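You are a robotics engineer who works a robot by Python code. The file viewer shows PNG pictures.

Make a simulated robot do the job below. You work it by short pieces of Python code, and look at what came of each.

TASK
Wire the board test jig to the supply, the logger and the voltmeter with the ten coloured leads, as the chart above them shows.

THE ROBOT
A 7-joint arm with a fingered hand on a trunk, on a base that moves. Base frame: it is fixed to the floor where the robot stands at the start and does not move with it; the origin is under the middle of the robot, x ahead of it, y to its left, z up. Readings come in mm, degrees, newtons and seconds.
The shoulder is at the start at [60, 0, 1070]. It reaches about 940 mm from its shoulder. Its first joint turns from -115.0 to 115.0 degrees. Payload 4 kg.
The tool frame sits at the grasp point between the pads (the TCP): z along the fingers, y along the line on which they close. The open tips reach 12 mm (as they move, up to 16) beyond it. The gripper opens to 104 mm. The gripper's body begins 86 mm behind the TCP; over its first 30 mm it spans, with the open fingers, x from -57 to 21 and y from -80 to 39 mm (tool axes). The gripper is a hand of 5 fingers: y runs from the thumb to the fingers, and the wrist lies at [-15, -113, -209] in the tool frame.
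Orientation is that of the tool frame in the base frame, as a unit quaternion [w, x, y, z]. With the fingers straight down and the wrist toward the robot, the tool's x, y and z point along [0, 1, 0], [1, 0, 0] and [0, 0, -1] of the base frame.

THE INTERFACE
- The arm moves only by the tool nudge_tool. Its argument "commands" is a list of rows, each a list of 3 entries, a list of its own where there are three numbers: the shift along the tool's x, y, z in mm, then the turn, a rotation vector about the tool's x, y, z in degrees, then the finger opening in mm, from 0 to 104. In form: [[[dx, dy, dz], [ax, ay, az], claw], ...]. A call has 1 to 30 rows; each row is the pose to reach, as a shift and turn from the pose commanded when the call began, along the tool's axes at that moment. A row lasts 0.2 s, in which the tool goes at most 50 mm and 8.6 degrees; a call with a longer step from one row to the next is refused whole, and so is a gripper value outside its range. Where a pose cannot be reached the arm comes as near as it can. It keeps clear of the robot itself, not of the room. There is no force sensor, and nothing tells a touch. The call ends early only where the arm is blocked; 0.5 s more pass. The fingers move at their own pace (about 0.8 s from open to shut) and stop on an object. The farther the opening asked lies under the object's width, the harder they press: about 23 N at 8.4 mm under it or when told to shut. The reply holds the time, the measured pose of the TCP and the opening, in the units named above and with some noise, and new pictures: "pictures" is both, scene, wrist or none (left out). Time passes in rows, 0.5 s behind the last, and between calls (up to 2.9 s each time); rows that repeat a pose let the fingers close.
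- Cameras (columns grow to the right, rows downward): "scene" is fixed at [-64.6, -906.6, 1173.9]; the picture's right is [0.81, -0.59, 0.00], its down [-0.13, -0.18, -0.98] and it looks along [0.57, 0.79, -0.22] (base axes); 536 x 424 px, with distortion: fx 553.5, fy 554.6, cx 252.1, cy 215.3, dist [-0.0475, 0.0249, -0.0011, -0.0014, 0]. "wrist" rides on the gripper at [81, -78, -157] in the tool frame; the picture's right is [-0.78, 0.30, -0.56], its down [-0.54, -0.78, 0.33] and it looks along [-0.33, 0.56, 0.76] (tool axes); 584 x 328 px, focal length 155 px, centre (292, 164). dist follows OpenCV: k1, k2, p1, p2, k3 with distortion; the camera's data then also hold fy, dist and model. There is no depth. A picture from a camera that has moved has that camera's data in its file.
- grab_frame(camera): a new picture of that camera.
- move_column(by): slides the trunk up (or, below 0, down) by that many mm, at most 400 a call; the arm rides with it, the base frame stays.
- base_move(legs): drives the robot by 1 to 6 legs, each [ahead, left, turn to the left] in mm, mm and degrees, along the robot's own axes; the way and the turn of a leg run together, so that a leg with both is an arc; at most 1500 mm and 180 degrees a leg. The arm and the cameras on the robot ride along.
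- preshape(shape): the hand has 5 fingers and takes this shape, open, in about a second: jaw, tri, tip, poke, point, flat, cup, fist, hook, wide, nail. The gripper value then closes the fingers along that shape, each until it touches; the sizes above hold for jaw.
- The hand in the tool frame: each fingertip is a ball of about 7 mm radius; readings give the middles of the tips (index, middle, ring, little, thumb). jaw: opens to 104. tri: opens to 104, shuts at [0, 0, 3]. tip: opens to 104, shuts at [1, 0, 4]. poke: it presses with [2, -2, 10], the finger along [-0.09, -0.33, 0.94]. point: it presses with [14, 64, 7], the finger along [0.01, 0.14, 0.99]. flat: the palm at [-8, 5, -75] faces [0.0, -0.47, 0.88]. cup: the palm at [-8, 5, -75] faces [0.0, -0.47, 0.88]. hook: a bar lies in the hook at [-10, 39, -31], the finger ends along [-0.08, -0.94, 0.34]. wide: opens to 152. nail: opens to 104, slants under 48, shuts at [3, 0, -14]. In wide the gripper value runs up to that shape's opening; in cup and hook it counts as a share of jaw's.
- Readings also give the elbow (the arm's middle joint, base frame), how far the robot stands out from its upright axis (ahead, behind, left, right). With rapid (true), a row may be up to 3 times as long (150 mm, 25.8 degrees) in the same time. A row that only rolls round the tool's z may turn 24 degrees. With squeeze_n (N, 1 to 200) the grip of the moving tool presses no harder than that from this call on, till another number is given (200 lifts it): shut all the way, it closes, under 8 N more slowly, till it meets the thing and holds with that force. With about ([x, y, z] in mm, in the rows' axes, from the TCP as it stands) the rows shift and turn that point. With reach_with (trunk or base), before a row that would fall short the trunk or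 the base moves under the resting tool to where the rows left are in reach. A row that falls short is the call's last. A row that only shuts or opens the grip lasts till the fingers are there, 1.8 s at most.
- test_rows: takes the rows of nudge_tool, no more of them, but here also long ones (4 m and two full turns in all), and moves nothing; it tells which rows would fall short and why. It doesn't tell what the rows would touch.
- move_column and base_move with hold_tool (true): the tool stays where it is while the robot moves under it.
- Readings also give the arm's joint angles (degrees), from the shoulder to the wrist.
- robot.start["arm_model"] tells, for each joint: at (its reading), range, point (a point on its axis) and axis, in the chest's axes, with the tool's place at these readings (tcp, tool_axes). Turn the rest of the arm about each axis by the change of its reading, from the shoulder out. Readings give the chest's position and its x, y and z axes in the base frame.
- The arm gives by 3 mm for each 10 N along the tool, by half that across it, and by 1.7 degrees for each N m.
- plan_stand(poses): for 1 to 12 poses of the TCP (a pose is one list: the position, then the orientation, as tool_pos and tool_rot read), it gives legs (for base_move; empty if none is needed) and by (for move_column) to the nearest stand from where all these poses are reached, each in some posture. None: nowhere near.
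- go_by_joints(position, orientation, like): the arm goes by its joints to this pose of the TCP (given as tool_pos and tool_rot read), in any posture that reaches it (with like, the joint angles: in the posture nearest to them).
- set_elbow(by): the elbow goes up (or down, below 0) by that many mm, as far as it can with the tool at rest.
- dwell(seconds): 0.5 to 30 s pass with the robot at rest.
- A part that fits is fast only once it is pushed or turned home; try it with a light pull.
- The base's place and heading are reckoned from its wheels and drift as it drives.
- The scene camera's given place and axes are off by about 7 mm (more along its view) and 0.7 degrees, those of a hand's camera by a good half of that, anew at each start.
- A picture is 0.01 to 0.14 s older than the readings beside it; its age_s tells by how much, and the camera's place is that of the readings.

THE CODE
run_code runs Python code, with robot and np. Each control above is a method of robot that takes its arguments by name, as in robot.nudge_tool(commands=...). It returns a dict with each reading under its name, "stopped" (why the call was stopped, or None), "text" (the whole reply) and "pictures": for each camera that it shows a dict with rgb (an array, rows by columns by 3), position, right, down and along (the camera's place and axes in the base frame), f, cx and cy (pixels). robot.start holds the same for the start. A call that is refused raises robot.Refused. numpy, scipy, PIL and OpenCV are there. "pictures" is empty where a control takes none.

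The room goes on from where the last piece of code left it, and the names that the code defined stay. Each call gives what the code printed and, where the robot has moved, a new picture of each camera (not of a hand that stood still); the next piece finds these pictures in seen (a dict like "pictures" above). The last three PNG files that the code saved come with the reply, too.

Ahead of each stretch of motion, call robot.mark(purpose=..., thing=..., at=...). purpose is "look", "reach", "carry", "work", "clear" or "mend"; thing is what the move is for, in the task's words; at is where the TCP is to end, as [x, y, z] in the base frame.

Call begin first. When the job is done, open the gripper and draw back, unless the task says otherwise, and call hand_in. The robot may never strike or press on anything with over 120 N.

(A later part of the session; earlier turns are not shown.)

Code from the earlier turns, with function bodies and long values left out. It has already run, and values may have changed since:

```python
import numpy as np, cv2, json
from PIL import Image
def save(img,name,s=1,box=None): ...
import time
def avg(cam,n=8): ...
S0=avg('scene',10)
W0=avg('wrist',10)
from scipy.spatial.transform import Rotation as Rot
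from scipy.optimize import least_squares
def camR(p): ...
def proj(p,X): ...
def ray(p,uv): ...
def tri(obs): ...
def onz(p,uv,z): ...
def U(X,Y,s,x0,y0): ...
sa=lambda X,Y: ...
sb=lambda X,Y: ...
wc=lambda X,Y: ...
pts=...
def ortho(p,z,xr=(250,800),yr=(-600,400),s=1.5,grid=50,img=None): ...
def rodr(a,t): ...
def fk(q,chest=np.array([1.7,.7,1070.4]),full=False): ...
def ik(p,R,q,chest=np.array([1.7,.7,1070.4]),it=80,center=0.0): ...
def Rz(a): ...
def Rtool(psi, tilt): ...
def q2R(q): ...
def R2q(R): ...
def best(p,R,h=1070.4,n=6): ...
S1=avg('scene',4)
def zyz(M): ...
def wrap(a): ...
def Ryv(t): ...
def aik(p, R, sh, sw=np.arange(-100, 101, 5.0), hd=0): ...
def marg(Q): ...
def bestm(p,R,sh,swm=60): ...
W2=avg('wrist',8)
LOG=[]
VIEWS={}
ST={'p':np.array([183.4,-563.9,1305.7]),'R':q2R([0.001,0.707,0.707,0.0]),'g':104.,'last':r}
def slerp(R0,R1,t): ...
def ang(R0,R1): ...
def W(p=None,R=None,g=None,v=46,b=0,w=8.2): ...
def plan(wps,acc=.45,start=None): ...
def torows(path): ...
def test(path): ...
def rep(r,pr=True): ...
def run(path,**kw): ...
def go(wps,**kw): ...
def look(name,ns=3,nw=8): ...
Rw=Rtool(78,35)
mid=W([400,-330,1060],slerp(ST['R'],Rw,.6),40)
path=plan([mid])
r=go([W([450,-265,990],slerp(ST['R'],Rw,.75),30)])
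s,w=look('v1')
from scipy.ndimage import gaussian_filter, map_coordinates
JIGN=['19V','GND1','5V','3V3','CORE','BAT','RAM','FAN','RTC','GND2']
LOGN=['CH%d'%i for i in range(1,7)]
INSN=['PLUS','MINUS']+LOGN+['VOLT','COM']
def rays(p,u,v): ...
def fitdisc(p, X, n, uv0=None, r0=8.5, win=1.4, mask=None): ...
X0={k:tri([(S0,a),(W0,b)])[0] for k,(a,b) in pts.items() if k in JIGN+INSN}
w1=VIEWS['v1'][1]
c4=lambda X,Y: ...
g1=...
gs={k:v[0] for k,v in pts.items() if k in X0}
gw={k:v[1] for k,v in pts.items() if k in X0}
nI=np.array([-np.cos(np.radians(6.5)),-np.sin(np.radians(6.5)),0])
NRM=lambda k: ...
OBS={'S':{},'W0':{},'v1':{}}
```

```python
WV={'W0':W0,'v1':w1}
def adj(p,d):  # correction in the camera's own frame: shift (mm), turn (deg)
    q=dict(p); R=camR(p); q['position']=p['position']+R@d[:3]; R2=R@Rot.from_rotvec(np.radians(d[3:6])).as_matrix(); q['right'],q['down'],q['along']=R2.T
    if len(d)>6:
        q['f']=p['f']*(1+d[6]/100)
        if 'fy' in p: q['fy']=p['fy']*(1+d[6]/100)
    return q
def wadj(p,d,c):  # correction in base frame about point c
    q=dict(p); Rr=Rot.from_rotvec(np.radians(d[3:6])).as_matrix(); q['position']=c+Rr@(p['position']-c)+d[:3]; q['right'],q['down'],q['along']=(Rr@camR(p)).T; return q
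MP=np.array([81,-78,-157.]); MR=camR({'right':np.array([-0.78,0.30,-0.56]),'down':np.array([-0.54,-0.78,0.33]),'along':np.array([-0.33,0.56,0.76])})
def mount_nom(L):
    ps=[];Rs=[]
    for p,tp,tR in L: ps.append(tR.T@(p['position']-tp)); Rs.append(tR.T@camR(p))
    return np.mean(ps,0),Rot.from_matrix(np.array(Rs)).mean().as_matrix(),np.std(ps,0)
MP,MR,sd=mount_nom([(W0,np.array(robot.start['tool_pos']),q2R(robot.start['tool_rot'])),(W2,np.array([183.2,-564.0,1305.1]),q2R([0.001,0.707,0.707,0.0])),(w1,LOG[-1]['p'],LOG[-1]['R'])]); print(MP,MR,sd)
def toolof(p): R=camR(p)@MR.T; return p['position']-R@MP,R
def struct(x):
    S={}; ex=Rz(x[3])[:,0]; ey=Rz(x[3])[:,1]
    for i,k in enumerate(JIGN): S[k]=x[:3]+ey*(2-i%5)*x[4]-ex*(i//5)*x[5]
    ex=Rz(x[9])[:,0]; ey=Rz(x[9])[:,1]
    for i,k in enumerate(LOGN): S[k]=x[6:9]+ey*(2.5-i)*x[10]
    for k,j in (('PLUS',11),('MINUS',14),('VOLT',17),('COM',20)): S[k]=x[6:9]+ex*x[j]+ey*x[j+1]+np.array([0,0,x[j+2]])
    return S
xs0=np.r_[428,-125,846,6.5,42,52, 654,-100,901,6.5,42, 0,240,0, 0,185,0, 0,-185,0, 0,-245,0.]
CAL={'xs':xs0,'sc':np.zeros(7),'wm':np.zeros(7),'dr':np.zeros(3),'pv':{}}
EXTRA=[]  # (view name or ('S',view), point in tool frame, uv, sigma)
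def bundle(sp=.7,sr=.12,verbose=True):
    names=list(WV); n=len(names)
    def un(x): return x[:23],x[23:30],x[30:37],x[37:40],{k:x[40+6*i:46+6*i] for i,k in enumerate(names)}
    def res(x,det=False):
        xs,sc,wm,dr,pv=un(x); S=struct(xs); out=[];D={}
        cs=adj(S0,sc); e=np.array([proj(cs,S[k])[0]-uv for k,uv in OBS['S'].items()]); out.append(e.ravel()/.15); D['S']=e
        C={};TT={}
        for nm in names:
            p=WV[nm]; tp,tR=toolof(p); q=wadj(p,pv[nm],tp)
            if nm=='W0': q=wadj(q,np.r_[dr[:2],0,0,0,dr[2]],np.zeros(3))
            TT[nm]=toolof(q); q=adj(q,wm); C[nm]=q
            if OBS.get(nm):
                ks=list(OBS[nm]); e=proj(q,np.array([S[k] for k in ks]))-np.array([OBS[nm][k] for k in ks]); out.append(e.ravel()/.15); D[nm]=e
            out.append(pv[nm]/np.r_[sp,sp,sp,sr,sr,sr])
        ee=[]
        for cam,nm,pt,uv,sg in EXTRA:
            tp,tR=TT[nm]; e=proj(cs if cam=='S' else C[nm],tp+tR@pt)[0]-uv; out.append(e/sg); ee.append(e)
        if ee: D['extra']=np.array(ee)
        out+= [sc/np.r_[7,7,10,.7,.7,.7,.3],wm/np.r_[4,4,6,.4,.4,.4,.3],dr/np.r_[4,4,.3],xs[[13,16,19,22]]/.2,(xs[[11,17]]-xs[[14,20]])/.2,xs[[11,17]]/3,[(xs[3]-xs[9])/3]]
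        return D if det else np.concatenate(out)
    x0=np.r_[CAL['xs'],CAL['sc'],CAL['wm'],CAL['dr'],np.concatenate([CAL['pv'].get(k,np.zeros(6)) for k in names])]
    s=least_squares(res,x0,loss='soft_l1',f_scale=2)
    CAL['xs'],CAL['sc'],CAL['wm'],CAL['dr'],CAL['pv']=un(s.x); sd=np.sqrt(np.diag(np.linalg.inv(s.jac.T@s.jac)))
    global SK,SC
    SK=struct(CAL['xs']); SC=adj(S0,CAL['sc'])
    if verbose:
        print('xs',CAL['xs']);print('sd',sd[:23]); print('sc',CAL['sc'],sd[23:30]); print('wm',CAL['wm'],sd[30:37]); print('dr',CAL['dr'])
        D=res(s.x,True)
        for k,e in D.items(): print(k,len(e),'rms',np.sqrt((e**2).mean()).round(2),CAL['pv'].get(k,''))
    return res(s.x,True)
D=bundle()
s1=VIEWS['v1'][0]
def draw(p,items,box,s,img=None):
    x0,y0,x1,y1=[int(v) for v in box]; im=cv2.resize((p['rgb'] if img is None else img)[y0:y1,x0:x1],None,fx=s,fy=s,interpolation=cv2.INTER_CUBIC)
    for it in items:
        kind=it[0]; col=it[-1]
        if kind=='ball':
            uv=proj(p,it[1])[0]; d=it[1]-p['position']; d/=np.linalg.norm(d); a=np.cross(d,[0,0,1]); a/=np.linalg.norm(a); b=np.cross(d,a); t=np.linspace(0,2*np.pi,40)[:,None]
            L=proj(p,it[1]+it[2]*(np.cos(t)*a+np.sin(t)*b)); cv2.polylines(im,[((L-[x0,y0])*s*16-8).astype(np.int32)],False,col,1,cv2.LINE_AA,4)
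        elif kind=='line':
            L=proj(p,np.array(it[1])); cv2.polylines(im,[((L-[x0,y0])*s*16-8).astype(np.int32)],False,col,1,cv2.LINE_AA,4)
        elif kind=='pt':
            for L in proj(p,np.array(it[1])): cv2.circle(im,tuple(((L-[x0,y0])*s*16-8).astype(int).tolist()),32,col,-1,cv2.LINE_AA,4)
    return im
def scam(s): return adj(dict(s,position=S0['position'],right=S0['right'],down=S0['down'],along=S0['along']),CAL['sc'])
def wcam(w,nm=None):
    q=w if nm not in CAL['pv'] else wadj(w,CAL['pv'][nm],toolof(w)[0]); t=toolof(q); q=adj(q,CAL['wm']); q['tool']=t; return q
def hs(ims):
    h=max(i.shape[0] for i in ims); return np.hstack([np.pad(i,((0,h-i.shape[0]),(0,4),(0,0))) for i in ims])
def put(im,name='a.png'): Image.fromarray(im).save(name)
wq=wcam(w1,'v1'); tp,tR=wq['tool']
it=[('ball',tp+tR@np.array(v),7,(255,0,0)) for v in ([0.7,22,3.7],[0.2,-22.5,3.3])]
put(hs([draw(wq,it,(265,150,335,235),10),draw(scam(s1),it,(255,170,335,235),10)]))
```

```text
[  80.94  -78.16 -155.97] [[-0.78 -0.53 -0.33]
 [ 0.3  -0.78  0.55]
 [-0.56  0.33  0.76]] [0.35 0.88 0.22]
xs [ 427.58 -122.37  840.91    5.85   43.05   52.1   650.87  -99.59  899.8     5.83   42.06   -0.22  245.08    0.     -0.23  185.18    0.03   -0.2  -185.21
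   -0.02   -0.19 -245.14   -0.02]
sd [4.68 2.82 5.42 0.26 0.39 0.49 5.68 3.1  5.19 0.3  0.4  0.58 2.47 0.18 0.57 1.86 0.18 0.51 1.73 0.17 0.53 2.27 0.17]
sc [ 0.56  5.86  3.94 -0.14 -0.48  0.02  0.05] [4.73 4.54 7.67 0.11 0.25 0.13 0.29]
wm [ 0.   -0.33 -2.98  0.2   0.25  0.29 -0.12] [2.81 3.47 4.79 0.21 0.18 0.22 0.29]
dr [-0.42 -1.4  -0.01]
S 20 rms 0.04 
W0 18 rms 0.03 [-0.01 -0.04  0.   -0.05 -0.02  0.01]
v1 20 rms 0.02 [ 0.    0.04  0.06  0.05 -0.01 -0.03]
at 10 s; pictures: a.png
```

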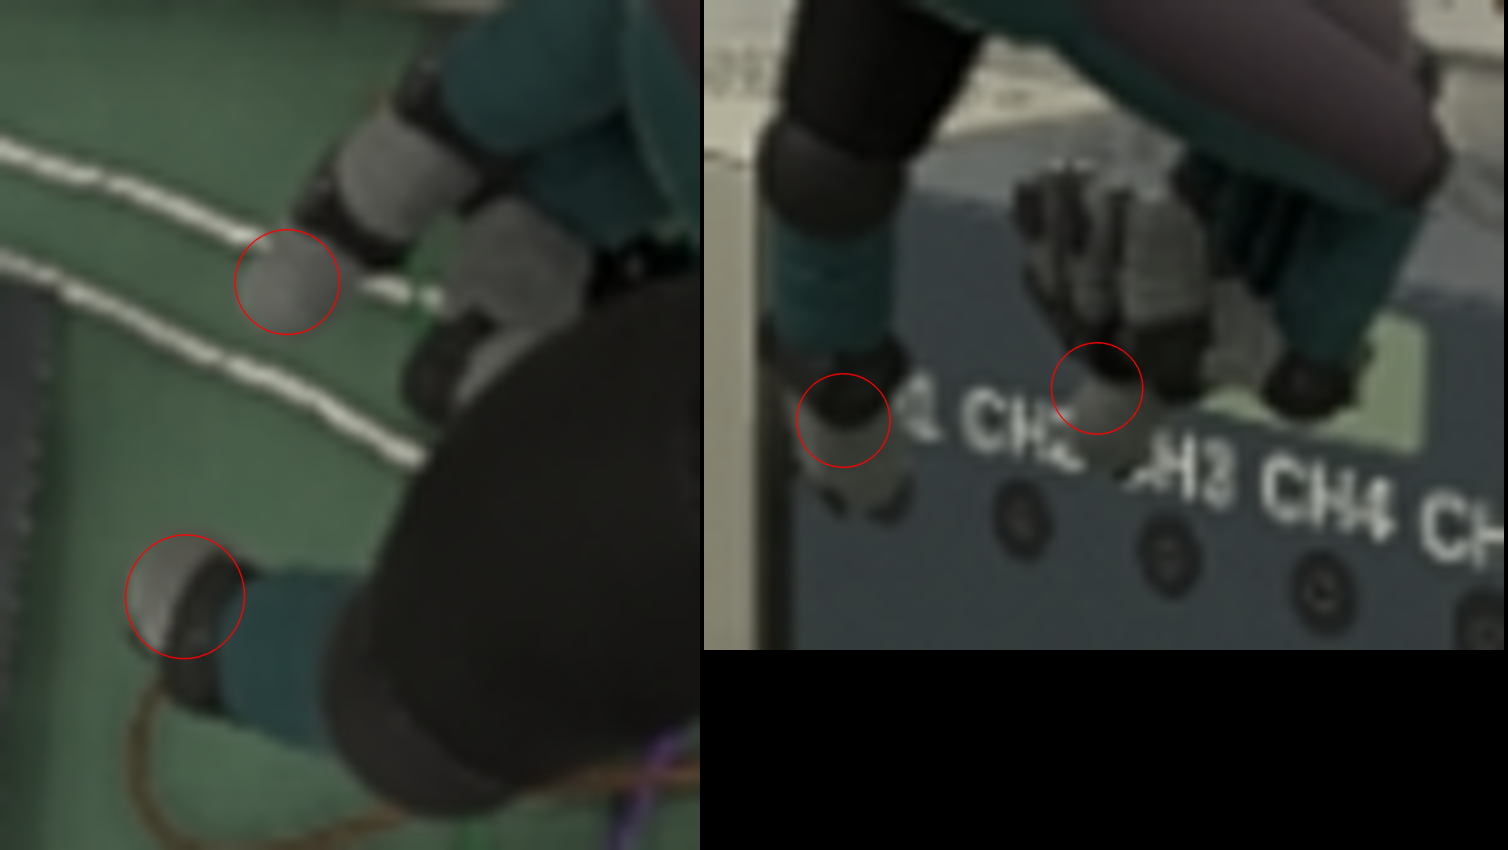

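```python
def fitcirc(p,uv,r,arcs,sign=None,fixr=False):
    g=p['rgbf']; uv=np.array(uv,float)
    th=np.radians(np.concatenate([np.arange(a,b+1,10) for a,b in arcs]))
    for it in range(3):
        rr=r+np.linspace(-1.6,1.6,33); pts_=[]
        for t in th:
            prof=np.stack([map_coordinates(g[...,c],[uv[1]+rr*np.sin(t)-.5,uv[0]+rr*np.cos(t)-.5],order=3,prefilter=True) if False else map_coordinates(p.setdefault('_sp',[__import__('scipy.ndimage').ndimage.spline_filter(g[...,c_]) for c_ in range(3)])[c],[uv[1]+rr*np.sin(t)-.5,uv[0]+rr*np.cos(t)-.5],order=3,prefilter=False) for c in range(3)],1)
            d=np.linalg.norm(np.gradient(prof,axis=0),axis=1); w_=np.clip(d-.6*d.max(),0,None); r_=(w_*rr).sum()/w_.sum(); pts_.append(uv+r_*np.array([np.cos(t),np.sin(t)]))
        pts_=np.array(pts_); r0=r
        s=least_squares(lambda x:np.r_[np.linalg.norm(pts_-x[:2],axis=1)-x[2],(x[2]-r0)*(5 if fixr else .3)],np.r_[uv,r],loss='soft_l1',f_scale=.15); uv=s.x[:2]
    return uv,s.x[2],np.std(s.fun)
def rpx(p,X,r=7): return r*p['f']/((X-p['position'])@camR(p)[:,2])
t0p,t0R=toolof(W0)
th0=np.array([0,-59.7,2]); ix0=np.array([1,58.2,2.6])
a=fitcirc(S1,U(365,955,6,30,0),8,[(-10,130)]); print(a,rpx(SC,t0p+t0R@th0),proj(SC,t0p+t0R@th0)); EXTRA[:]=[('S','W0',th0,a[0],1.)]
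a=fitcirc(S1,U(978,915,6,30,0),6.3,[(60,190)]); print(a,rpx(SC,t0p+t0R@ix0),proj(SC,t0p+t0R@ix0)); EXTRA.append(('S','W0',ix0,a[0],.9))
EXTRA+=[('S','v1',np.array([0,-22.4,3.3]),U(853-704,468,10,255,170),.7),('S','v1',np.array([.5,22,3.7]),U(1118-704,432,10,255,170),.7)]
a=fitcirc(w1,U(288,283,10,265,150),5.2,[(40,200)]); print(a); EXTRA.append(('W','v1',np.array([.5,22,3.7]),a[0],.6))
a=fitcirc(w1,U(188,595,10,265,150),6,[(160,290)]); print(a); EXTRA.append(('W','v1',np.array([0,-22.4,3.3]),a[0],.7))
_old=struct
def struct(x):
    S={}; ex=Rz(x[3])[:,0]; ey=Rz(x[3])[:,1]
    for i,k in enumerate(JIGN): S[k]=x[:3]+ey*(2-i%5)*43-ex*(i//5)*52
    ex=Rz(x[9])[:,0]; ey=Rz(x[9])[:,1]
    for k,o in zip(INSN,(245,185,105,63,21,-21,-63,-105,-185,-245)): S[k]=x[6:9]+ey*o
    return S
def bundle(sp=.7,sr=.12,verbose=True):
    names=list(WV)
    def un(x): return np.r_[x[:4],43,52,x[4:7],x[3]],x[7:14],x[14:21],x[21:24],{k:x[24+6*i:30+6*i] for i,k in enumerate(names)}
    TO={k:toolof(WV[k])[0] for k in names}
    def res(x,det=False):
        xs,sc,wm,dr,pv=un(x); S=struct(xs); out=[];D={}
        cs=adj(S0,sc); e=np.array([proj(cs,S[k])[0]-uv for k,uv in OBS['S'].items()]); out.append(e.ravel()/.07); D['S']=e
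        C={};TT={}
        for nm in names:
            q=wadj(WV[nm],pv[nm],TO[nm])
            if nm=='W0': q=wadj(q,np.r_[dr[:2],0,0,0,dr[2]],np.zeros(3))
            TT[nm]=toolof(q); q=adj(q,wm); C[nm]=q
            if OBS.get(nm):
                ks=list(OBS[nm]); e=proj(q,np.array([S[k] for k in ks]))-np.array([OBS[nm][k] for k in ks]); out.append(e.ravel()/.07); D[nm]=e
            out.append(pv[nm]/np.r_[sp,sp,sp,sr,sr,sr])
        ee=[]
        for cam,nm,pt,uv,sg in EXTRA:
            tp,tR=TT[nm]; e=proj(cs if cam=='S' else C[nm],tp+tR@pt)[0]-uv; out.append(e/sg); ee.append(e)
        if ee: D['extra']=np.array(ee)
        out+= [sc/np.r_[7,7,10,.7,.7,.7,.2],wm/np.r_[4,4,6,.4,.4,.4,.2],dr/np.r_[4,4,.3]]
        return D if det else np.concatenate(out)
    x0=np.r_[CAL['xs'][:4],CAL['xs'][6:9],CAL['sc'],CAL['wm'],CAL['dr'],np.concatenate([CAL['pv'].get(k,np.zeros(6)) for k in names])]
    s=least_squares(res,x0,loss='soft_l1',f_scale=2)
    CAL['xs'],CAL['sc'],CAL['wm'],CAL['dr'],CAL['pv']=un(s.x); sd=np.sqrt(np.diag(np.linalg.inv(s.jac.T@s.jac)))
    global SK,SC
    SK=struct(CAL['xs']); SC=adj(S0,CAL['sc'])
    D=res(s.x,True)
    if verbose:
        print('xs',s.x[:7],'sd',sd[:7]); print('sc',CAL['sc'],sd[7:14]); print('wm',CAL['wm'],sd[14:21]); print('dr',CAL['dr'])
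        for k,e in D.items(): print(k,len(e),'rms',np.sqrt((e**2).mean()).round(2),CAL['pv'].get(k,''))
    return D
D=bundle(); print(D['extra'])
wq=wcam(w1,'v1')
for nm,a,b in (('meterbotL',sb(643,570),c4(1145,592)),('supplybotR',sa(1082,308),c4(717,531)),('far front',sb(226,479),c4(935,604)),('far rear',sb(280,505),c4(984,621)),('near front',sb(143,492),c4(909,637)),
   ('yel1 tip',sa(398,258),c4(103,692)),('yel1 front',sa(420,261),c4(131,689)),('yel1 rear',sa(492,272),c4(228,685))):
    print(nm,*tri([(SC,a),(wq,b)]))
put(hs([draw(SC,[],(405,320,490,385),12),draw(wq,[],(95,185,150,235),12)]))
```

```text
(array([ 90.97, 159.59]), np.float64(8.153093365758442), np.float64(0.13815272129237116)) 7.041066969625547 [[ 87.89 154.89]]
(array([193.37, 152.01]), np.float64(6.958737502688739), np.float64(0.18640979062037408)) 6.271147467510205 [[190.92 147.88]]
(array([291.88, 182.88]), np.float64(4.2324515044962645), np.float64(0.5648913854210453))
(array([283.68, 209.12]), np.float64(5.893070382292769), np.float64(0.22489615424440737))
xs [ 426.18 -122.26  847.      5.84  649.14  -99.49  906.11] sd [1.15 0.96 0.79 0.23 1.2  1.3  0.9 ]
sc [-0.77  0.73  2.12 -0.1  -0.48 -0.03  0.11] [3.42 0.96 1.99 0.05 0.23 0.07 0.18]
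wm [ 0.48 -2.42 -8.7   0.24  0.28  0.28 -0.21] [0.76 0.84 0.9  0.14 0.14 0.2  0.19]
dr [-0.07 -3.46 -0.04]
S 20 rms 0.04 
W0 18 rms 0.03 [-0.   -0.1   0.36 -0.09  0.    0.  ]
v1 20 rms 0.03 [ 0.    0.09 -0.35  0.08 -0.03 -0.03]
extra 6 rms 1.23 
[[-0.33  0.85]
 [ 0.34  0.93]
 [ 0.   -0.6 ]
 [-1.24 -0.27]
 [ 1.46 -3.37]
 [-0.25  0.91]]
meterbotL [ 662.   -247.65  825.66] [array([-0.13,  0.09]), array([ 0.06, -0.08])]
supplybotR [637.48  48.89 823.15] [array([-0.11,  0.02]), array([ 0.08, -0.05])]
far front [ 610.98 -111.39  828.3 ] [array([-0.04,  0.01]), array([ 0.02, -0.02])]
far rear [ 603.76 -146.79  830.62] [array([ 0.05, -0.02]), array([-0.03,  0.03])]
near front [ 581.57 -104.81  827.88] [array([ 0.01, -0.  ]), array([-0.01,  0.01])]
yel1 tip [456.45 250.66 826.22] [array([-0.09, -0.05]), array([ 0.23, -0.03])]
yel1 front [460.43 240.13 826.95] [array([-0.25, -0.13]), array([ 0.6 , -0.09])]
yel1 rear [470.65 199.63 830.35] [array([-0.44, -0.19]), array([ 0.93, -0.17])]
at 10 s; pictures: a.png
```

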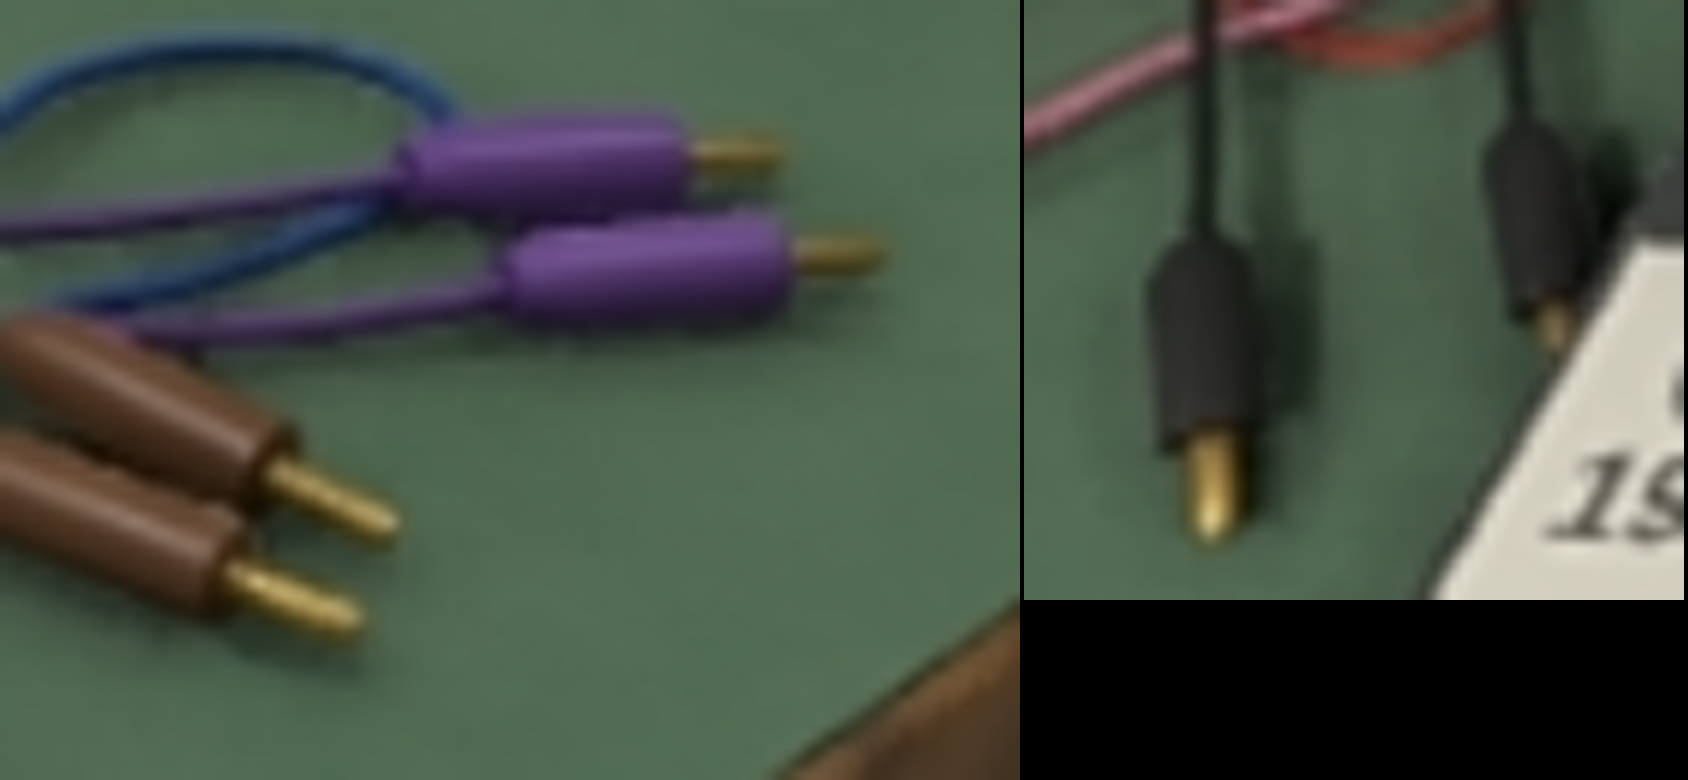

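```python
EXTRA[4]=('W','v1',np.array([.5,22,3.7]),U(288,283,10,265,150),.6)
D=bundle(); print(D['extra'])
wq=wcam(w1,'v1')
for nm,a,b in (('meterbotL',sb(643,570),c4(1145,592)),('supplybotR',sa(1082,308),c4(717,531)),('far front',sb(226,479),c4(935,604)),('far rear',sb(280,505),c4(984,621)),('near front',sb(143,492),c4(909,637))):
    X,e=tri([(SC,a),(wq,b)]); print(nm,X)
zc=X[2]
f_=onz(wq,c4(909,637),zc); r_=onz(wq,c4(958,654),zc); print(f_,r_,np.degrees(np.arctan2(*(f_-r_)[[1,0]])),np.linalg.norm(f_-r_))
psi=np.degrees(np.arctan2(*(f_-r_)[[1,0]])); a_=(f_-r_)/np.linalg.norm(f_-r_)
Rw=Rtool(psi,35); TIPC=np.array([.4,0,3.7])
hov=f_-17*a_+[0,0,36]-Rw@TIPC
r=go([W(hov+[-15,-15,35],Rw,22,b=30),W(hov,Rw,22,v=25)])
s,w=look('v2')
put(hs([draw(wcam(w),[],(245,150,335,240),9),draw(scam(s),[],(255,215,345,305),9)]))
```

```text
xs [ 425.31 -122.08  846.48    5.86  648.28  -99.23  905.54] sd [1.08 0.87 0.78 0.23 1.13 1.21 0.89]
sc [-1.17  1.14  1.93 -0.11 -0.5  -0.02  0.1 ] [3.4  0.94 1.92 0.05 0.23 0.07 0.18]
wm [ 0.04 -1.34 -8.86  0.25  0.28  0.27 -0.14] [0.67 0.71 0.87 0.14 0.14 0.2  0.17]
dr [-0.06 -3.01 -0.04]
S 20 rms 0.04 
W0 18 rms 0.03 [-0.   -0.09  0.27 -0.09 -0.02  0.  ]
v1 20 rms 0.03 [ 0.01  0.07 -0.25  0.09 -0.03 -0.02]
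extra 6 rms 0.56 
[[ 0.22  0.44]
 [ 0.74  0.51]
 [ 0.5  -1.04]
 [-0.76 -0.71]
 [-0.14  0.47]
 [ 0.11  0.06]]
meterbotL [ 661.2  -247.39  825.07]
supplybotR [636.57  49.13 822.57]
far front [ 610.12 -111.16  827.73]
far rear [ 602.91 -146.55  830.05]
near front [ 580.7  -104.58  827.31]
[ 580.74 -104.6   827.31] [ 575.6  -138.    827.31] 81.25875931333186 33.79612135657191
t=11.7 cmd=[ 577.8 -123.8  866.1] d=[ 0.   0.1 -1.3] dr=[-0.1  0.4  0.1] gw=23.3 idx=[ 0.  18.   4.2] th=[ -0.4 -20.3   2.8] q=[   4   72   -1   99  141   43 -123] ch=1271.1
at 12 s; pictures: scene, wrist, a.png
```

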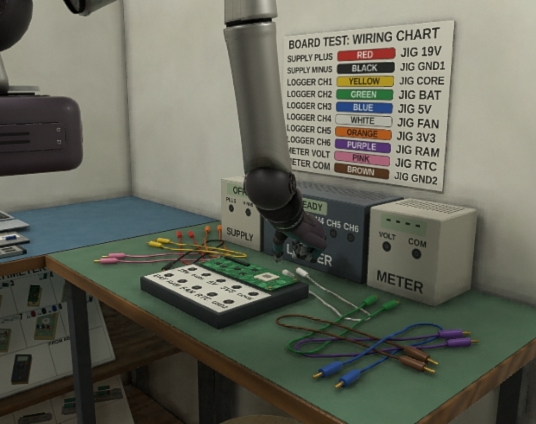

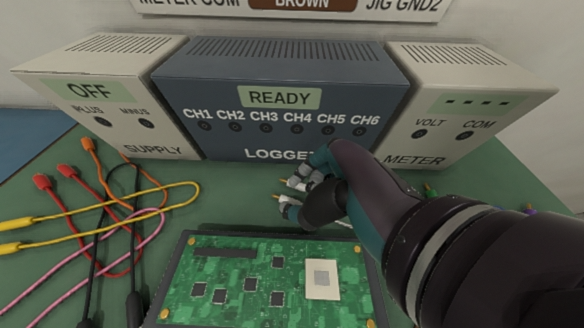

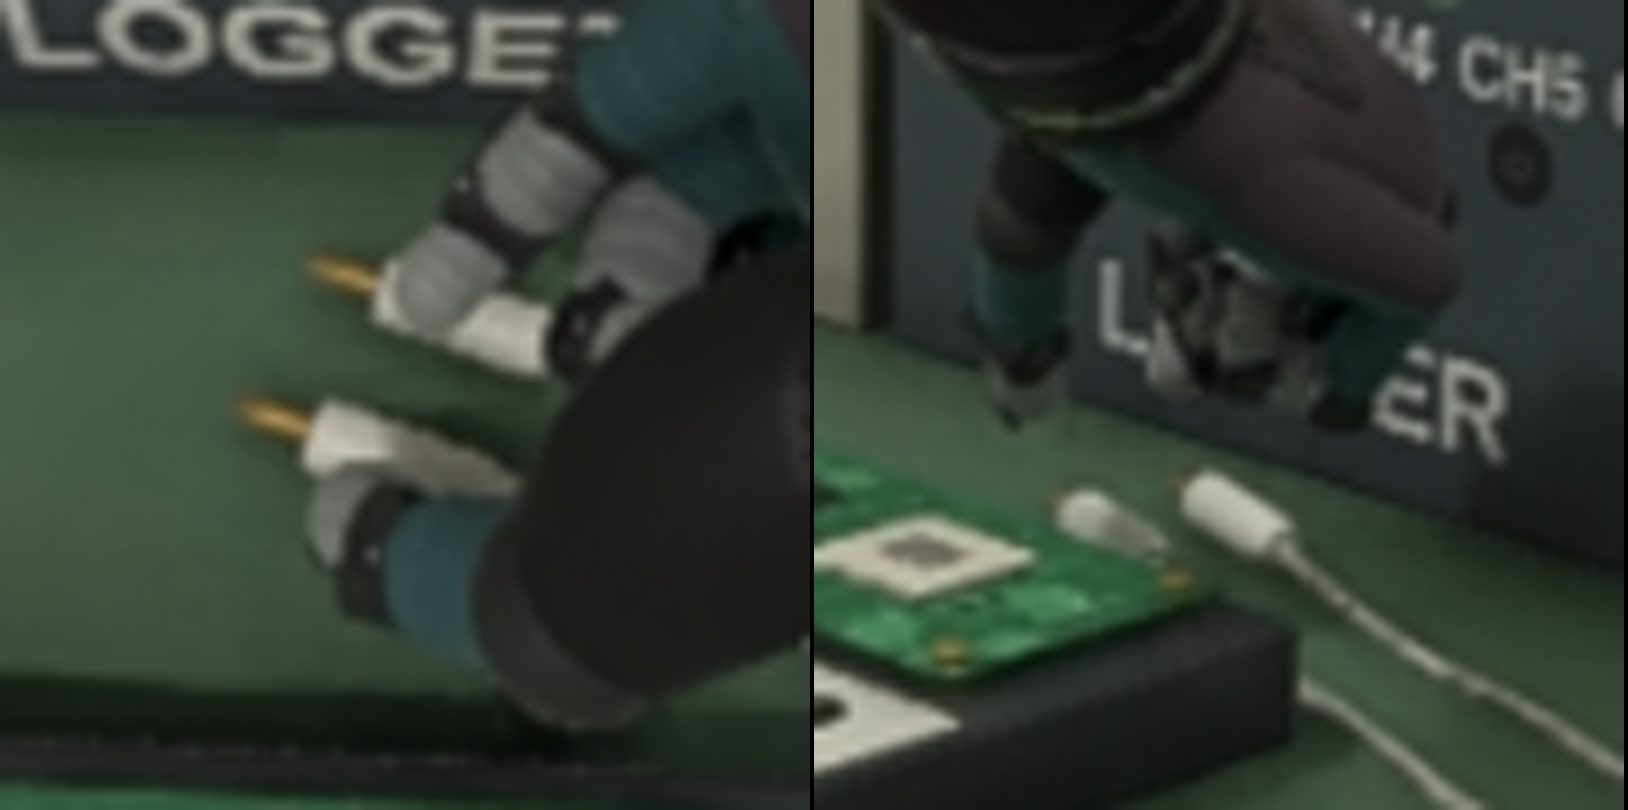

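```python
# static mask of the hand in the wrist picture
HANDPOLY=np.array([[272,196],[284,196],[286,170],[300,150],[330,134],[352,138],[420,190],[460,192],[584,205],[584,328],[400,328],[378,270],[345,222],[305,236],[276,218]],np.int32)
HM=np.zeros((328,584),np.uint8); cv2.fillPoly(HM,[HANDPOLY],1); HM=cv2.dilate(HM,np.ones((7,7),np.uint8))
USED=set()
def addview(nm,w=None,tol=2.5,pr=True,skip=()):
    w=VIEWS[nm][1] if w is None else w; q=wcam(w); o={}
    for k,X in SK.items():
        if k in USED or k in skip: continue
        d=X-q['position']; dep=d@camR(q)[:,2]
        if dep<60 or -(d@NRM(k))/np.linalg.norm(d)<.17: continue
        uv=proj(q,X)[0]
        if not(8<uv[0]<576 and 8<uv[1]<320) or HM[int(uv[1]),int(uv[0])]: continue
        f=fitdisc(q,X,NRM(k))
        if f is None: continue
        ok=np.linalg.norm(f[0]-uv)<tol and 7.6<f[1]<10 and f[2]<.1 and f[3]<-18
        if ok: o[k]=f[0]
    if pr: print(nm,list(o))
    WV[nm]=w; OBS[nm]=o
addview('v2',tol=4)
w2=VIEWS['v2'][1]
EXTRA+=[('W','v2',np.array([.5,18.4,3.8]),U(438,288,9,245,150),.6),('S','v2',np.array([0,-18.8,3.3]),U(1025-814,385,9,255,215),.6)]
D=bundle(); print(D['extra'])
PL={'rb':6.0,'Lc':31.,'Lt':7.,'Lp':16.,'rp':2.}
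def basis(a):
    e1=np.cross(a,[0,0,1.] if abs(a[2])<.9 else [1.,0,0]); e1/=np.linalg.norm(e1); return e1,np.cross(a,e1)
_t=np.linspace(0,2*np.pi,20,endpoint=False)[:,None]
def plughulls(p,F,a,pl=PL):
    e1,e2=basis(a); ring=np.cos(_t)*e1+np.sin(_t)*e2
    B=np.vstack([F+pl['rb']*ring,F-pl['Lc']*a+pl['rb']*ring,F-(pl['Lc']+pl['Lt'])*a+2.6*ring])
    Pn=np.vstack([F+pl['rp']*ring,F+(pl['Lp']-1.6)*a+pl['rp']*ring,F+(pl['Lp']-.5)*a+.68*pl['rp']*ring,F+pl['Lp']*a+.2*ring])
    out=[]
    for Xs in (B,Pn):
        uv=proj(p,Xs); out.append(uv[cv2.convexHull(uv.astype(np.float32),returnPoints=False).ravel()])
    return out
def sdpoly(H,u,v):
    E=np.roll(H,-1,0)-H; n=np.linalg.norm(E,axis=1); k=n>1e-6; H,E,n=H[k],E[k],n[k]; N=np.c_[E[:,1],-E[:,0]]/n[:,None]
    if ((H.mean(0)-H[0])@N[0])>0: N=-N
    return (u[...,None]*N[:,0]+v[...,None]*N[:,1]-(H*N).sum(1)).max(-1)
class PV:
    # one picture of a plug; occl: list of (centre,radius) balls that hide it; smin: rear limit of the part used
    def __init__(s,p,F,a,occl=(),smin=-45,wt=1.,mask=None,bg=None,smax=99):
        s.p=p;s.occl=occl;s.smin=smin;s.wt=wt;s.mask=mask;s.bg0=bg;s.smax=smax; s.setup(F,a)
    def setup(s,F,a,pl=PL):
        p=s.p; Hb,Hp=plughulls(p,F,a,pl); A=np.vstack([Hb,Hp]); H,Wd=p['rgbf'].shape[:2]
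        x0,y0=np.maximum(A.min(0).astype(int)-6,0); x1,y1=np.minimum(A.max(0).astype(int)+7,[Wd,H]); s.box=(x0,y0,x1,y1); s.I=p['rgbf'][y0:y1,x0:x1]
        s.u,s.v=np.meshgrid(np.arange(x0,x1)+.5,np.arange(y0,y1)+.5); s.uu,s.vv=np.meshgrid(x0+(np.arange((x1-x0)*2)+.5)/2,y0+(np.arange((y1-y0)*2)+.5)/2)
        sd=np.minimum(sdpoly(Hb,s.u,s.v),sdpoly(Hp,s.u,s.v)); free=np.ones(sd.shape,bool); d=rays(p,s.u,s.v)
        for c,r in s.occl:
            o=c-p['position']; free&=np.linalg.norm(np.cross(d,o),axis=-1)>r
        if s.mask is not None: free&=s.mask[y0:y1,x0:x1]==0
        o=F-p['position']; da=d@a; sp=((d@o)*da-o@a)/np.maximum(1-da**2,1e-3)   # axial place of each ray's closest approach
        s.M=free&(sd<2.2)&(sp>s.smin)&(sp<s.smax)
        out=(free&(sd>1.3)).astype(np.float32); base=np.zeros_like(s.I) if s.bg0 is None else s.bg0[y0:y1,x0:x1]
        gf=lambda m:gaussian_filter(m,1.2)+1e-3*gaussian_filter(m,4)
        s.BG=base+np.stack([gf((s.I-base)[...,c]*out) for c in range(3)],-1)/(gf(out)[...,None]+1e-9)
    def res(s,F,a,pl=PL,full=False):
        p=s.p; Hb,Hp=plughulls(p,F,a,pl); cov=lambda H:np.clip(.5-sdpoly(H,s.uu,s.vv)*2/1.2,0,1)
        b,n=cov(Hb),cov(Hp)
        if (p['position']-F)@a>0: b=b*(1-n)
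        else: n=n*(1-b)
        c0,c1=proj(p,np.array([F,F-10*a])); e=(c0-c1)/np.linalg.norm(c0-c1); t=((s.uu-c0[0])*e[1]-(s.vv-c0[1])*e[0])/rpx(p,F,pl['rb'])
        h,w_=s.u.shape; f=lambda m:gaussian_filter(m,1.15).reshape(h,2,w_,2).mean((1,3))
        Ab,An=f(b),f(n); B=np.stack([Ab,f(b*t),f(b*(t*t-.33)),An,f(n*t*3)],-1)[s.M]
        Y=(s.I-(1-Ab-An)[...,None]*s.BG)[s.M]; reg=np.diag([1e-3,.3,1.5,1e-3,2.])
        C=np.linalg.solve(B.T@B+reg,B.T@Y); E=B@C-Y
        lum=E.mean(1,keepdims=True); E=np.c_[lum,(E-lum)*1.0]
        if full: return E,C
        return E.ravel()*s.wt/12
def fitplug(pvs,F,a,prior=None,dims=(),it=3,pl=PL):
    F=np.array(F,float); a=np.array(a,float); pl=dict(pl)
    for k in range(it):
        e1,e2=basis(a)
        for v in pvs: v.setup(F,a,pl)
        def un(x):
            aa=a+e1*x[3]/20+e2*x[4]/20; return F+x[:3],aa/np.linalg.norm(aa),dict(pl,**{d:pl[d]+x[5+i] for i,d in enumerate(dims)})
        def res(x):
            F_,a_,pl_=un(x); o=np.concatenate([v.res(F_,a_,pl_) for v in pvs]); o=np.sign(o)*np.sqrt(2*(np.sqrt(1+o*o)-1))*.5
            return np.r_[o,prior(F_,a_) if prior else [],x*.03]
        def jac(x):
            r0=res(x); return np.stack([(res(x+.1*e)-r0)/.1 for e in np.eye(len(x))],1)
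        s=least_squares(res,np.zeros(5+len(dims)),jac=jac,max_nfev=8); F,a,pl=un(s.x)
    return F,a,pl,np.sqrt(np.diag(np.linalg.inv(s.jac.T@s.jac))),[float(np.sqrt((v.res(F,a,pl,True)[0][:,0]**2).mean()).round(1)) for v in pvs]
def ovl(p,plugs,c,h,s,extra=(),raw=False):
    uv=proj(p,c)[0]; H,Wd=p['rgb'].shape[:2]; hx,hy=(h,h) if np.isscalar(h) else h
    x0=int(np.clip(uv[0]-hx,0,Wd-2*hx)); y0=int(np.clip(uv[1]-hy,0,H-2*hy)); box=(x0,y0,x0+2*hx,y0+2*hy)
    img=(255*(np.clip(p['rgbf'],0,255)/255)**.8).astype(np.uint8)
    im=draw(p,list(extra),box,s,img)
    for F,a in plugs:
        for Hh in plughulls(p,F,a): cv2.polylines(im,[((Hh-[x0,y0])*s*16-8).astype(np.int32)],True,(0,255,255),1,cv2.LINE_AA,4)
    cv2.putText(im,f'{x0},{y0} x{s}',(3,14),0,.5,(255,255,0),1)
    return im
hd=lambda a:float(np.degrees(np.arctan2(a[1],a[0])))
dirv=lambda ps:np.array([np.cos(np.radians(ps)),np.sin(np.radians(ps)),0])
wq1=wcam(w1,'v1'); wq2=wcam(w2,'v2')
def fingers(q,g,r=9.5):
    tp,tR=q['tool']; y=g/2+7.5
    return [(tp+tR@np.array(c),r) for c in ([.5,y,3.7],[1.5,y+7,-2],[3,y+14,-8],[0,-y,3.4],[0,-y-2,-6],[0,-y-4,-15])]
t=time.time()
F=np.array([580.7,-104.6,827.3]); a=dirv(79)
o=fitplug([PV(wq2,F,a,fingers(wq2,22),smin=-25),PV(wq1,F,a),PV(SC,F,a,smin=-22)],F,a,dims=('rb','Lp')); print(o,hd(o[1]),time.time()-t); Fn,an=o[:2]
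F=np.array([610.1,-111.2,827.7])
o=fitplug([PV(wq2,F,a,fingers(wq2,22),smin=-25),PV(wq1,F,a),PV(SC,F,a)],F,a,dims=('rb','Lp','Lc')); print(o,hd(o[1])); Ff,af=o[:2]
F=tri([(SC,sa(420,261)),(wq1,c4(131,689))])[0]; a=dirv(104)
o=fitplug([PV(wq1,F,a),PV(SC,F,a)],F,a,dims=('rb','Lp','Lc')); print(o,hd(o[1])); Fy,ay=o[:2]
put(hs([ovl(wq2,[(Fn,an),(Ff,af)],Fn,25,10),ovl(SC,[(Fn,an),(Ff,af)],Ff,25,10),ovl(wq1,[(Fy,ay)],Fy-10*ay,25,10)]))
```

```text
v2 ['PLUS', 'MINUS', 'CH1', 'CH2', 'CH3', 'CH4', 'CH6', 'VOLT', 'COM']
xs [ 427.6  -121.75  846.55    5.61  650.67  -99.87  905.75] sd [0.92 0.73 0.67 0.19 0.94 0.8  0.74]
sc [-3.76  1.09  3.07 -0.09 -0.25  0.01  0.11] [3.07 0.92 1.87 0.05 0.18 0.07 0.18]
wm [-0.6  -1.8  -8.67  0.23  0.41  0.44 -0.09] [0.57 0.67 0.78 0.14 0.12 0.16 0.16]
dr [ 0.84 -1.81 -0.09]
S 20 rms 0.04 
W0 18 rms 0.03 [ 0.03 -0.05  0.31 -0.07  0.02 -0.01]
v1 20 rms 0.03 [ 1.12 -0.05 -0.06  0.1  -0.07 -0.06]
v2 9 rms 0.04 [-1.12  0.07 -0.23 -0.04 -0.    0.01]
extra 8 rms 0.57 
[[-0.    0.35]
 [ 0.47  0.53]
 [ 0.42 -1.01]
 [-0.88 -0.7 ]
 [ 0.03  0.74]
 [ 0.42  0.45]
 [-0.62 -0.75]
 [ 0.41  0.26]]
(array([ 584.29, -107.14,  827.29]), array([ 0.3 ,  0.94, -0.16]), {'rb': np.float64(5.476534587823949), 'Lc': 31.0, 'Lt': 7.0, 'Lp': np.float64(14.991150389769992), 'rp': 2.0}, array([0.3 , 0.34, 0.42, 0.35, 0.6 , 0.18, 1.01]), [9.2, 8.6, 9.5]) 72.09062132506757 4.463603258132935
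(array([ 613.02, -113.83,  827.33]), array([ 0.25,  0.97, -0.04]), {'rb': np.float64(5.671634533263491), 'Lc': np.float64(27.029017260212186), 'Lt': 7.0, 'Lp': np.float64(14.262113578816507), 'rp': 2.0}, array([0.37, 0.33, 0.42, 0.36, 0.45, 0.17, 0.91, 0.86]), [7.0, 7.4, 9.6]) 75.39182191326846
(array([464.75, 236.64, 825.59]), array([-0.27,  0.96, -0.06]), {'rb': np.float64(6.5648789814963955), 'Lc': np.float64(26.991647488206777), 'Lt': 7.0, 'Lp': np.float64(16.675357970014407), 'rp': 2.0}, array([0.34, 1.03, 0.67, 0.48, 0.53, 0.23, 1.53, 1.08]), [8.2, 10.3]) 105.68441729749806
at 12 s; pictures: a.png
```

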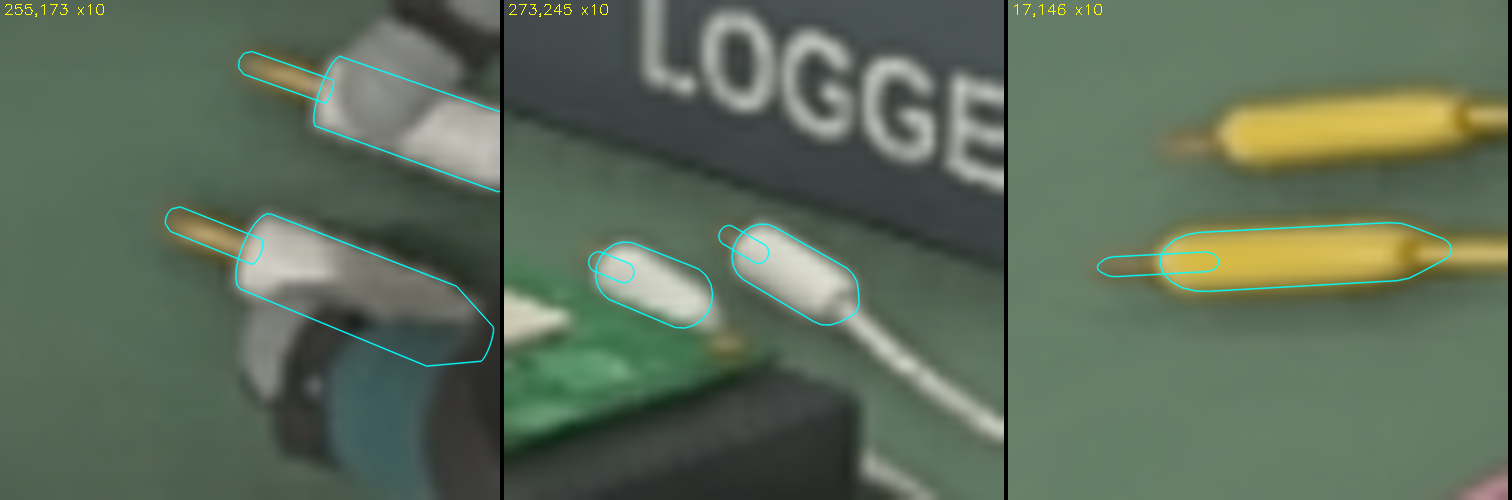

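```python
PL.update(rb=6.0,Lc=26.5,Lt=7.,Lp=15.)
ZP=827.3
def flat(sz=1.,z=None): return lambda F,a:np.array([a[2]/.012,(F[2]-(ZP if z is None else z))/sz])
o=fitplug([PV(wq2,Fn,dirv(74),fingers(wq2,22),smin=-25),PV(wq1,Fn,dirv(74)),PV(SC,Fn,dirv(74),smin=-22)],Fn,dirv(74),flat(2)); print(o[0],hd(o[1]),o[3:]); Fn,an=o[:2]
o=fitplug([PV(wq2,Ff,af,fingers(wq2,22),smin=-25),PV(wq1,Ff,af),PV(SC,Ff,af)],Ff,af,flat(2)); print(o[0],hd(o[1]),o[3:]); Ff,af=o[:2]
OFF=wq2['tool'][0]-ST['p']; print('OFF',OFF)
GS=15.
def grasp_pose(F,a,tilt=35,dz=.7):
    R=Rtool(hd(a),tilt); c=F-GS*dirv(hd(a)); c[2]=ZP+dz; return c-R@TIPC,R
gp,gR=grasp_pose(Fn,an); print(gp)
r=go([W(gp-OFF+[0,0,14],gR,21,v=20,b=8),W(gp-OFF,gR,21,v=7)])
s,w=look('v3'); addview('v3'); D=bundle(); wq=wcam(w,'v3'); print(wq['tool'][0]-gp)
tp,tR=wq['tool']; it=[('ball',tp+tR@np.array(v),rr,(255,0,0)) for v,rr in (([0.5,17.5,3.8],7),([0,-18.5,3.3],8))]
put(hs([ovl(wq,[(Fn,an),(Ff,af)],Fn-10*an,36,10,it),ovl(scam(s),[(Fn,an),(Ff,af)],Fn,36,10,it)]))
```

```text
[ 584.31 -106.63  826.65] 76.82348333073506 (array([0.3 , 0.24, 0.38, 0.26, 0.23]), [9.5, 7.3, 10.4])
[ 613.14 -113.79  827.14] 76.76063570116676 (array([0.33, 0.29, 0.33, 0.24, 0.21]), [6.5, 7.5, 11.8])
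OFF [-0.31  0.24  0.13]
[ 580.33 -123.62  830.8 ]
t=13.0 cmd=[ 580.6 -123.9  830.7] d=[ 0.3 -0.7  1.9] dr=[ 0.1  0.3 -0.2] gw=21.4 idx=[-1.2 16.5  4.4] th=[  0.5 -19.    2.7] q=[   3   78   -1   96  149   44 -125] ch=1271.1 
v3 ['PLUS', 'MINUS', 'VOLT', 'COM']
xs [ 427.79 -121.61  846.56    5.65  650.84  -99.6   905.79] sd [0.75 0.71 0.64 0.18 0.76 0.71 0.69]
sc [-3.15  1.08  3.3  -0.09 -0.28 -0.01  0.1 ] [2.99 0.91 1.84 0.05 0.17 0.06 0.18]
wm [-0.63 -1.73 -8.74  0.25  0.41  0.41 -0.08] [0.56 0.66 0.77 0.13 0.11 0.15 0.16]
dr [ 1.09 -1.83 -0.08]
S 20 rms 0.04 
W0 18 rms 0.03 [ 0.03 -0.05  0.29 -0.06  0.03 -0.01]
v1 20 rms 0.03 [ 1.37  0.1  -0.06  0.11 -0.06 -0.05]
v2 9 rms 0.04 [-0.91  0.3  -0.25 -0.02  0.01  0.02]
v3 4 rms 0.06 [-0.23 -0.38  0.04 -0.04 -0.01 -0.04]
extra 8 rms 0.57 
[ 0.58 -0.92  2.16]
at 13 s; pictures: scene, wrist, a.png
```

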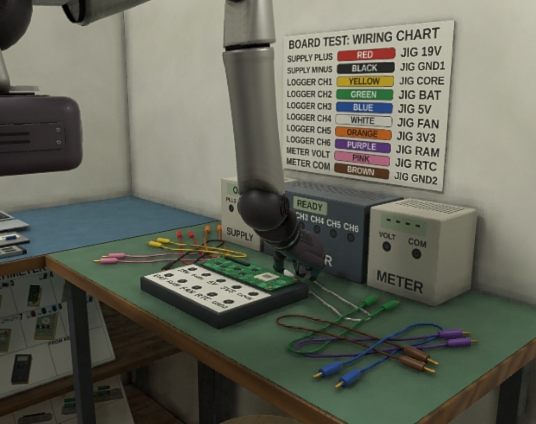

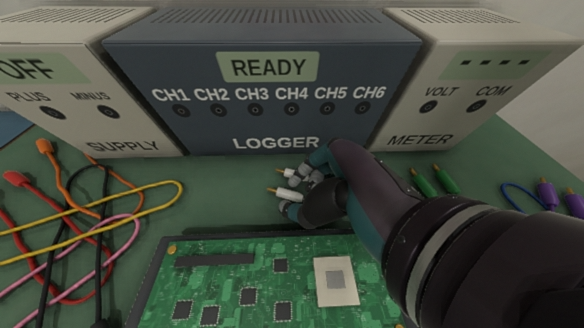

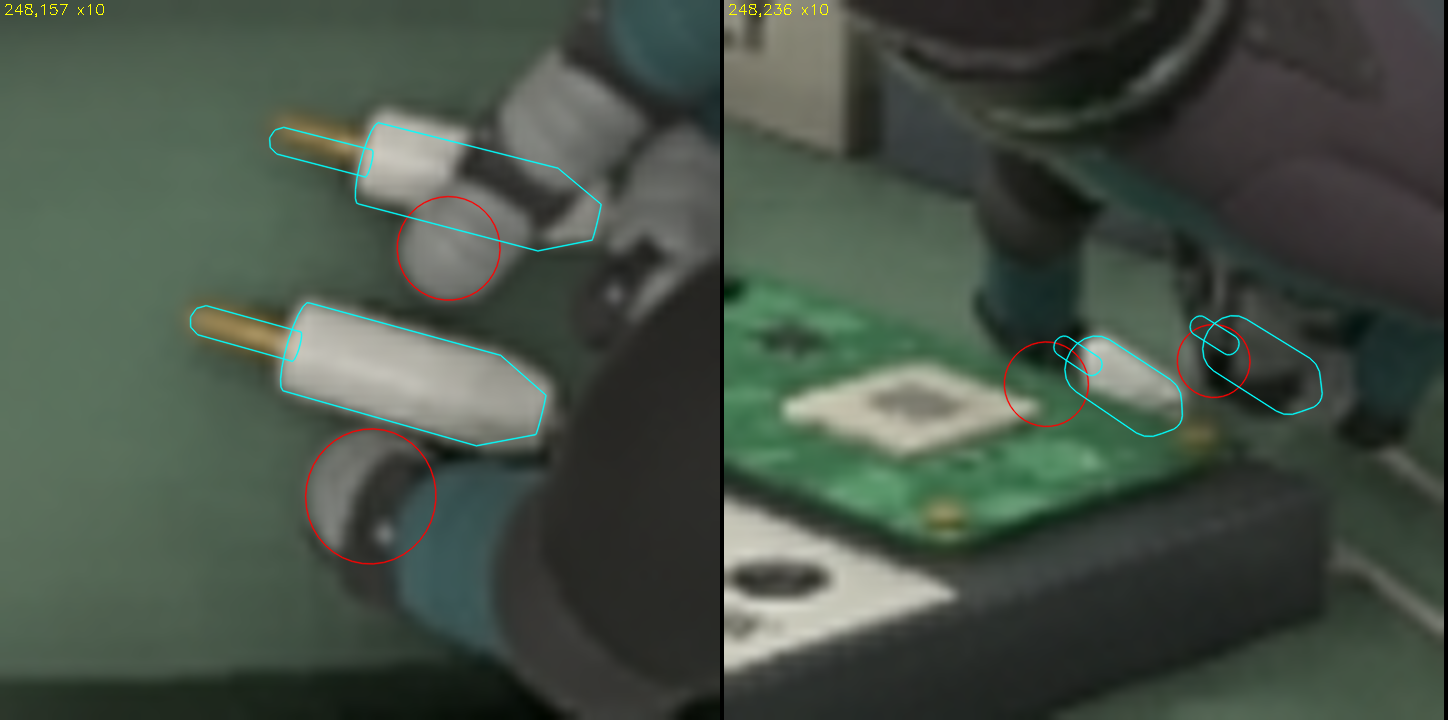

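```python
for k in LOGN+['PLUS','VOLT']:
    f=fitdisc(wq,SK[k],nI); print(k,f[0]-proj(wq,SK[k])[0],np.round(f[1:],2))
o=fitplug([PV(wq,Fn,an,fingers(wq,21),smin=-30),PV(wq2,Fn,an,fingers(wq2,22),smin=-25),PV(wq1,Fn,an)],Fn,an,flat(5),dims=('rb','Lp','Lc')); print(o)
put(hs([ovl(wq,[],SK['CH3'],(60,25),12,[('pt',[SK[k] for k in LOGN],(255,0,0))])]))
```

```text
CH1 [0.06 0.08] [  8.86   0.11 -29.78]
CH2 [0.04 0.13] [  8.86   0.12 -30.71]
CH3 [-0.    0.11] [  8.84   0.14 -30.94]
CH4 [0.03 0.19] [  8.86   0.14 -30.71]
CH5 [0.02 0.12] [  8.88   0.13 -28.7 ]
CH6 [-0.03  0.1 ] [  8.93   0.11 -27.59]
PLUS [0.06 0.  ] [   8.71    0.07 -105.46]
VOLT [ 0.1  -0.02] [  8.93   0.05 -86.03]
(array([ 584.54, -106.42,  826.79]), array([ 0.23,  0.97, -0.  ]), {'rb': np.float64(5.946642943166055), 'Lc': np.float64(27.00466569864686), 'Lt': 7.0, 'Lp': np.float64(14.414108410248257), 'rp': 2.0}, array([0.59, 0.25, 1.24, 0.19, 0.24, 0.15, 0.49, 0.57]), [10.6, 9.5, 7.1])
at 13 s; pictures: a.png
```

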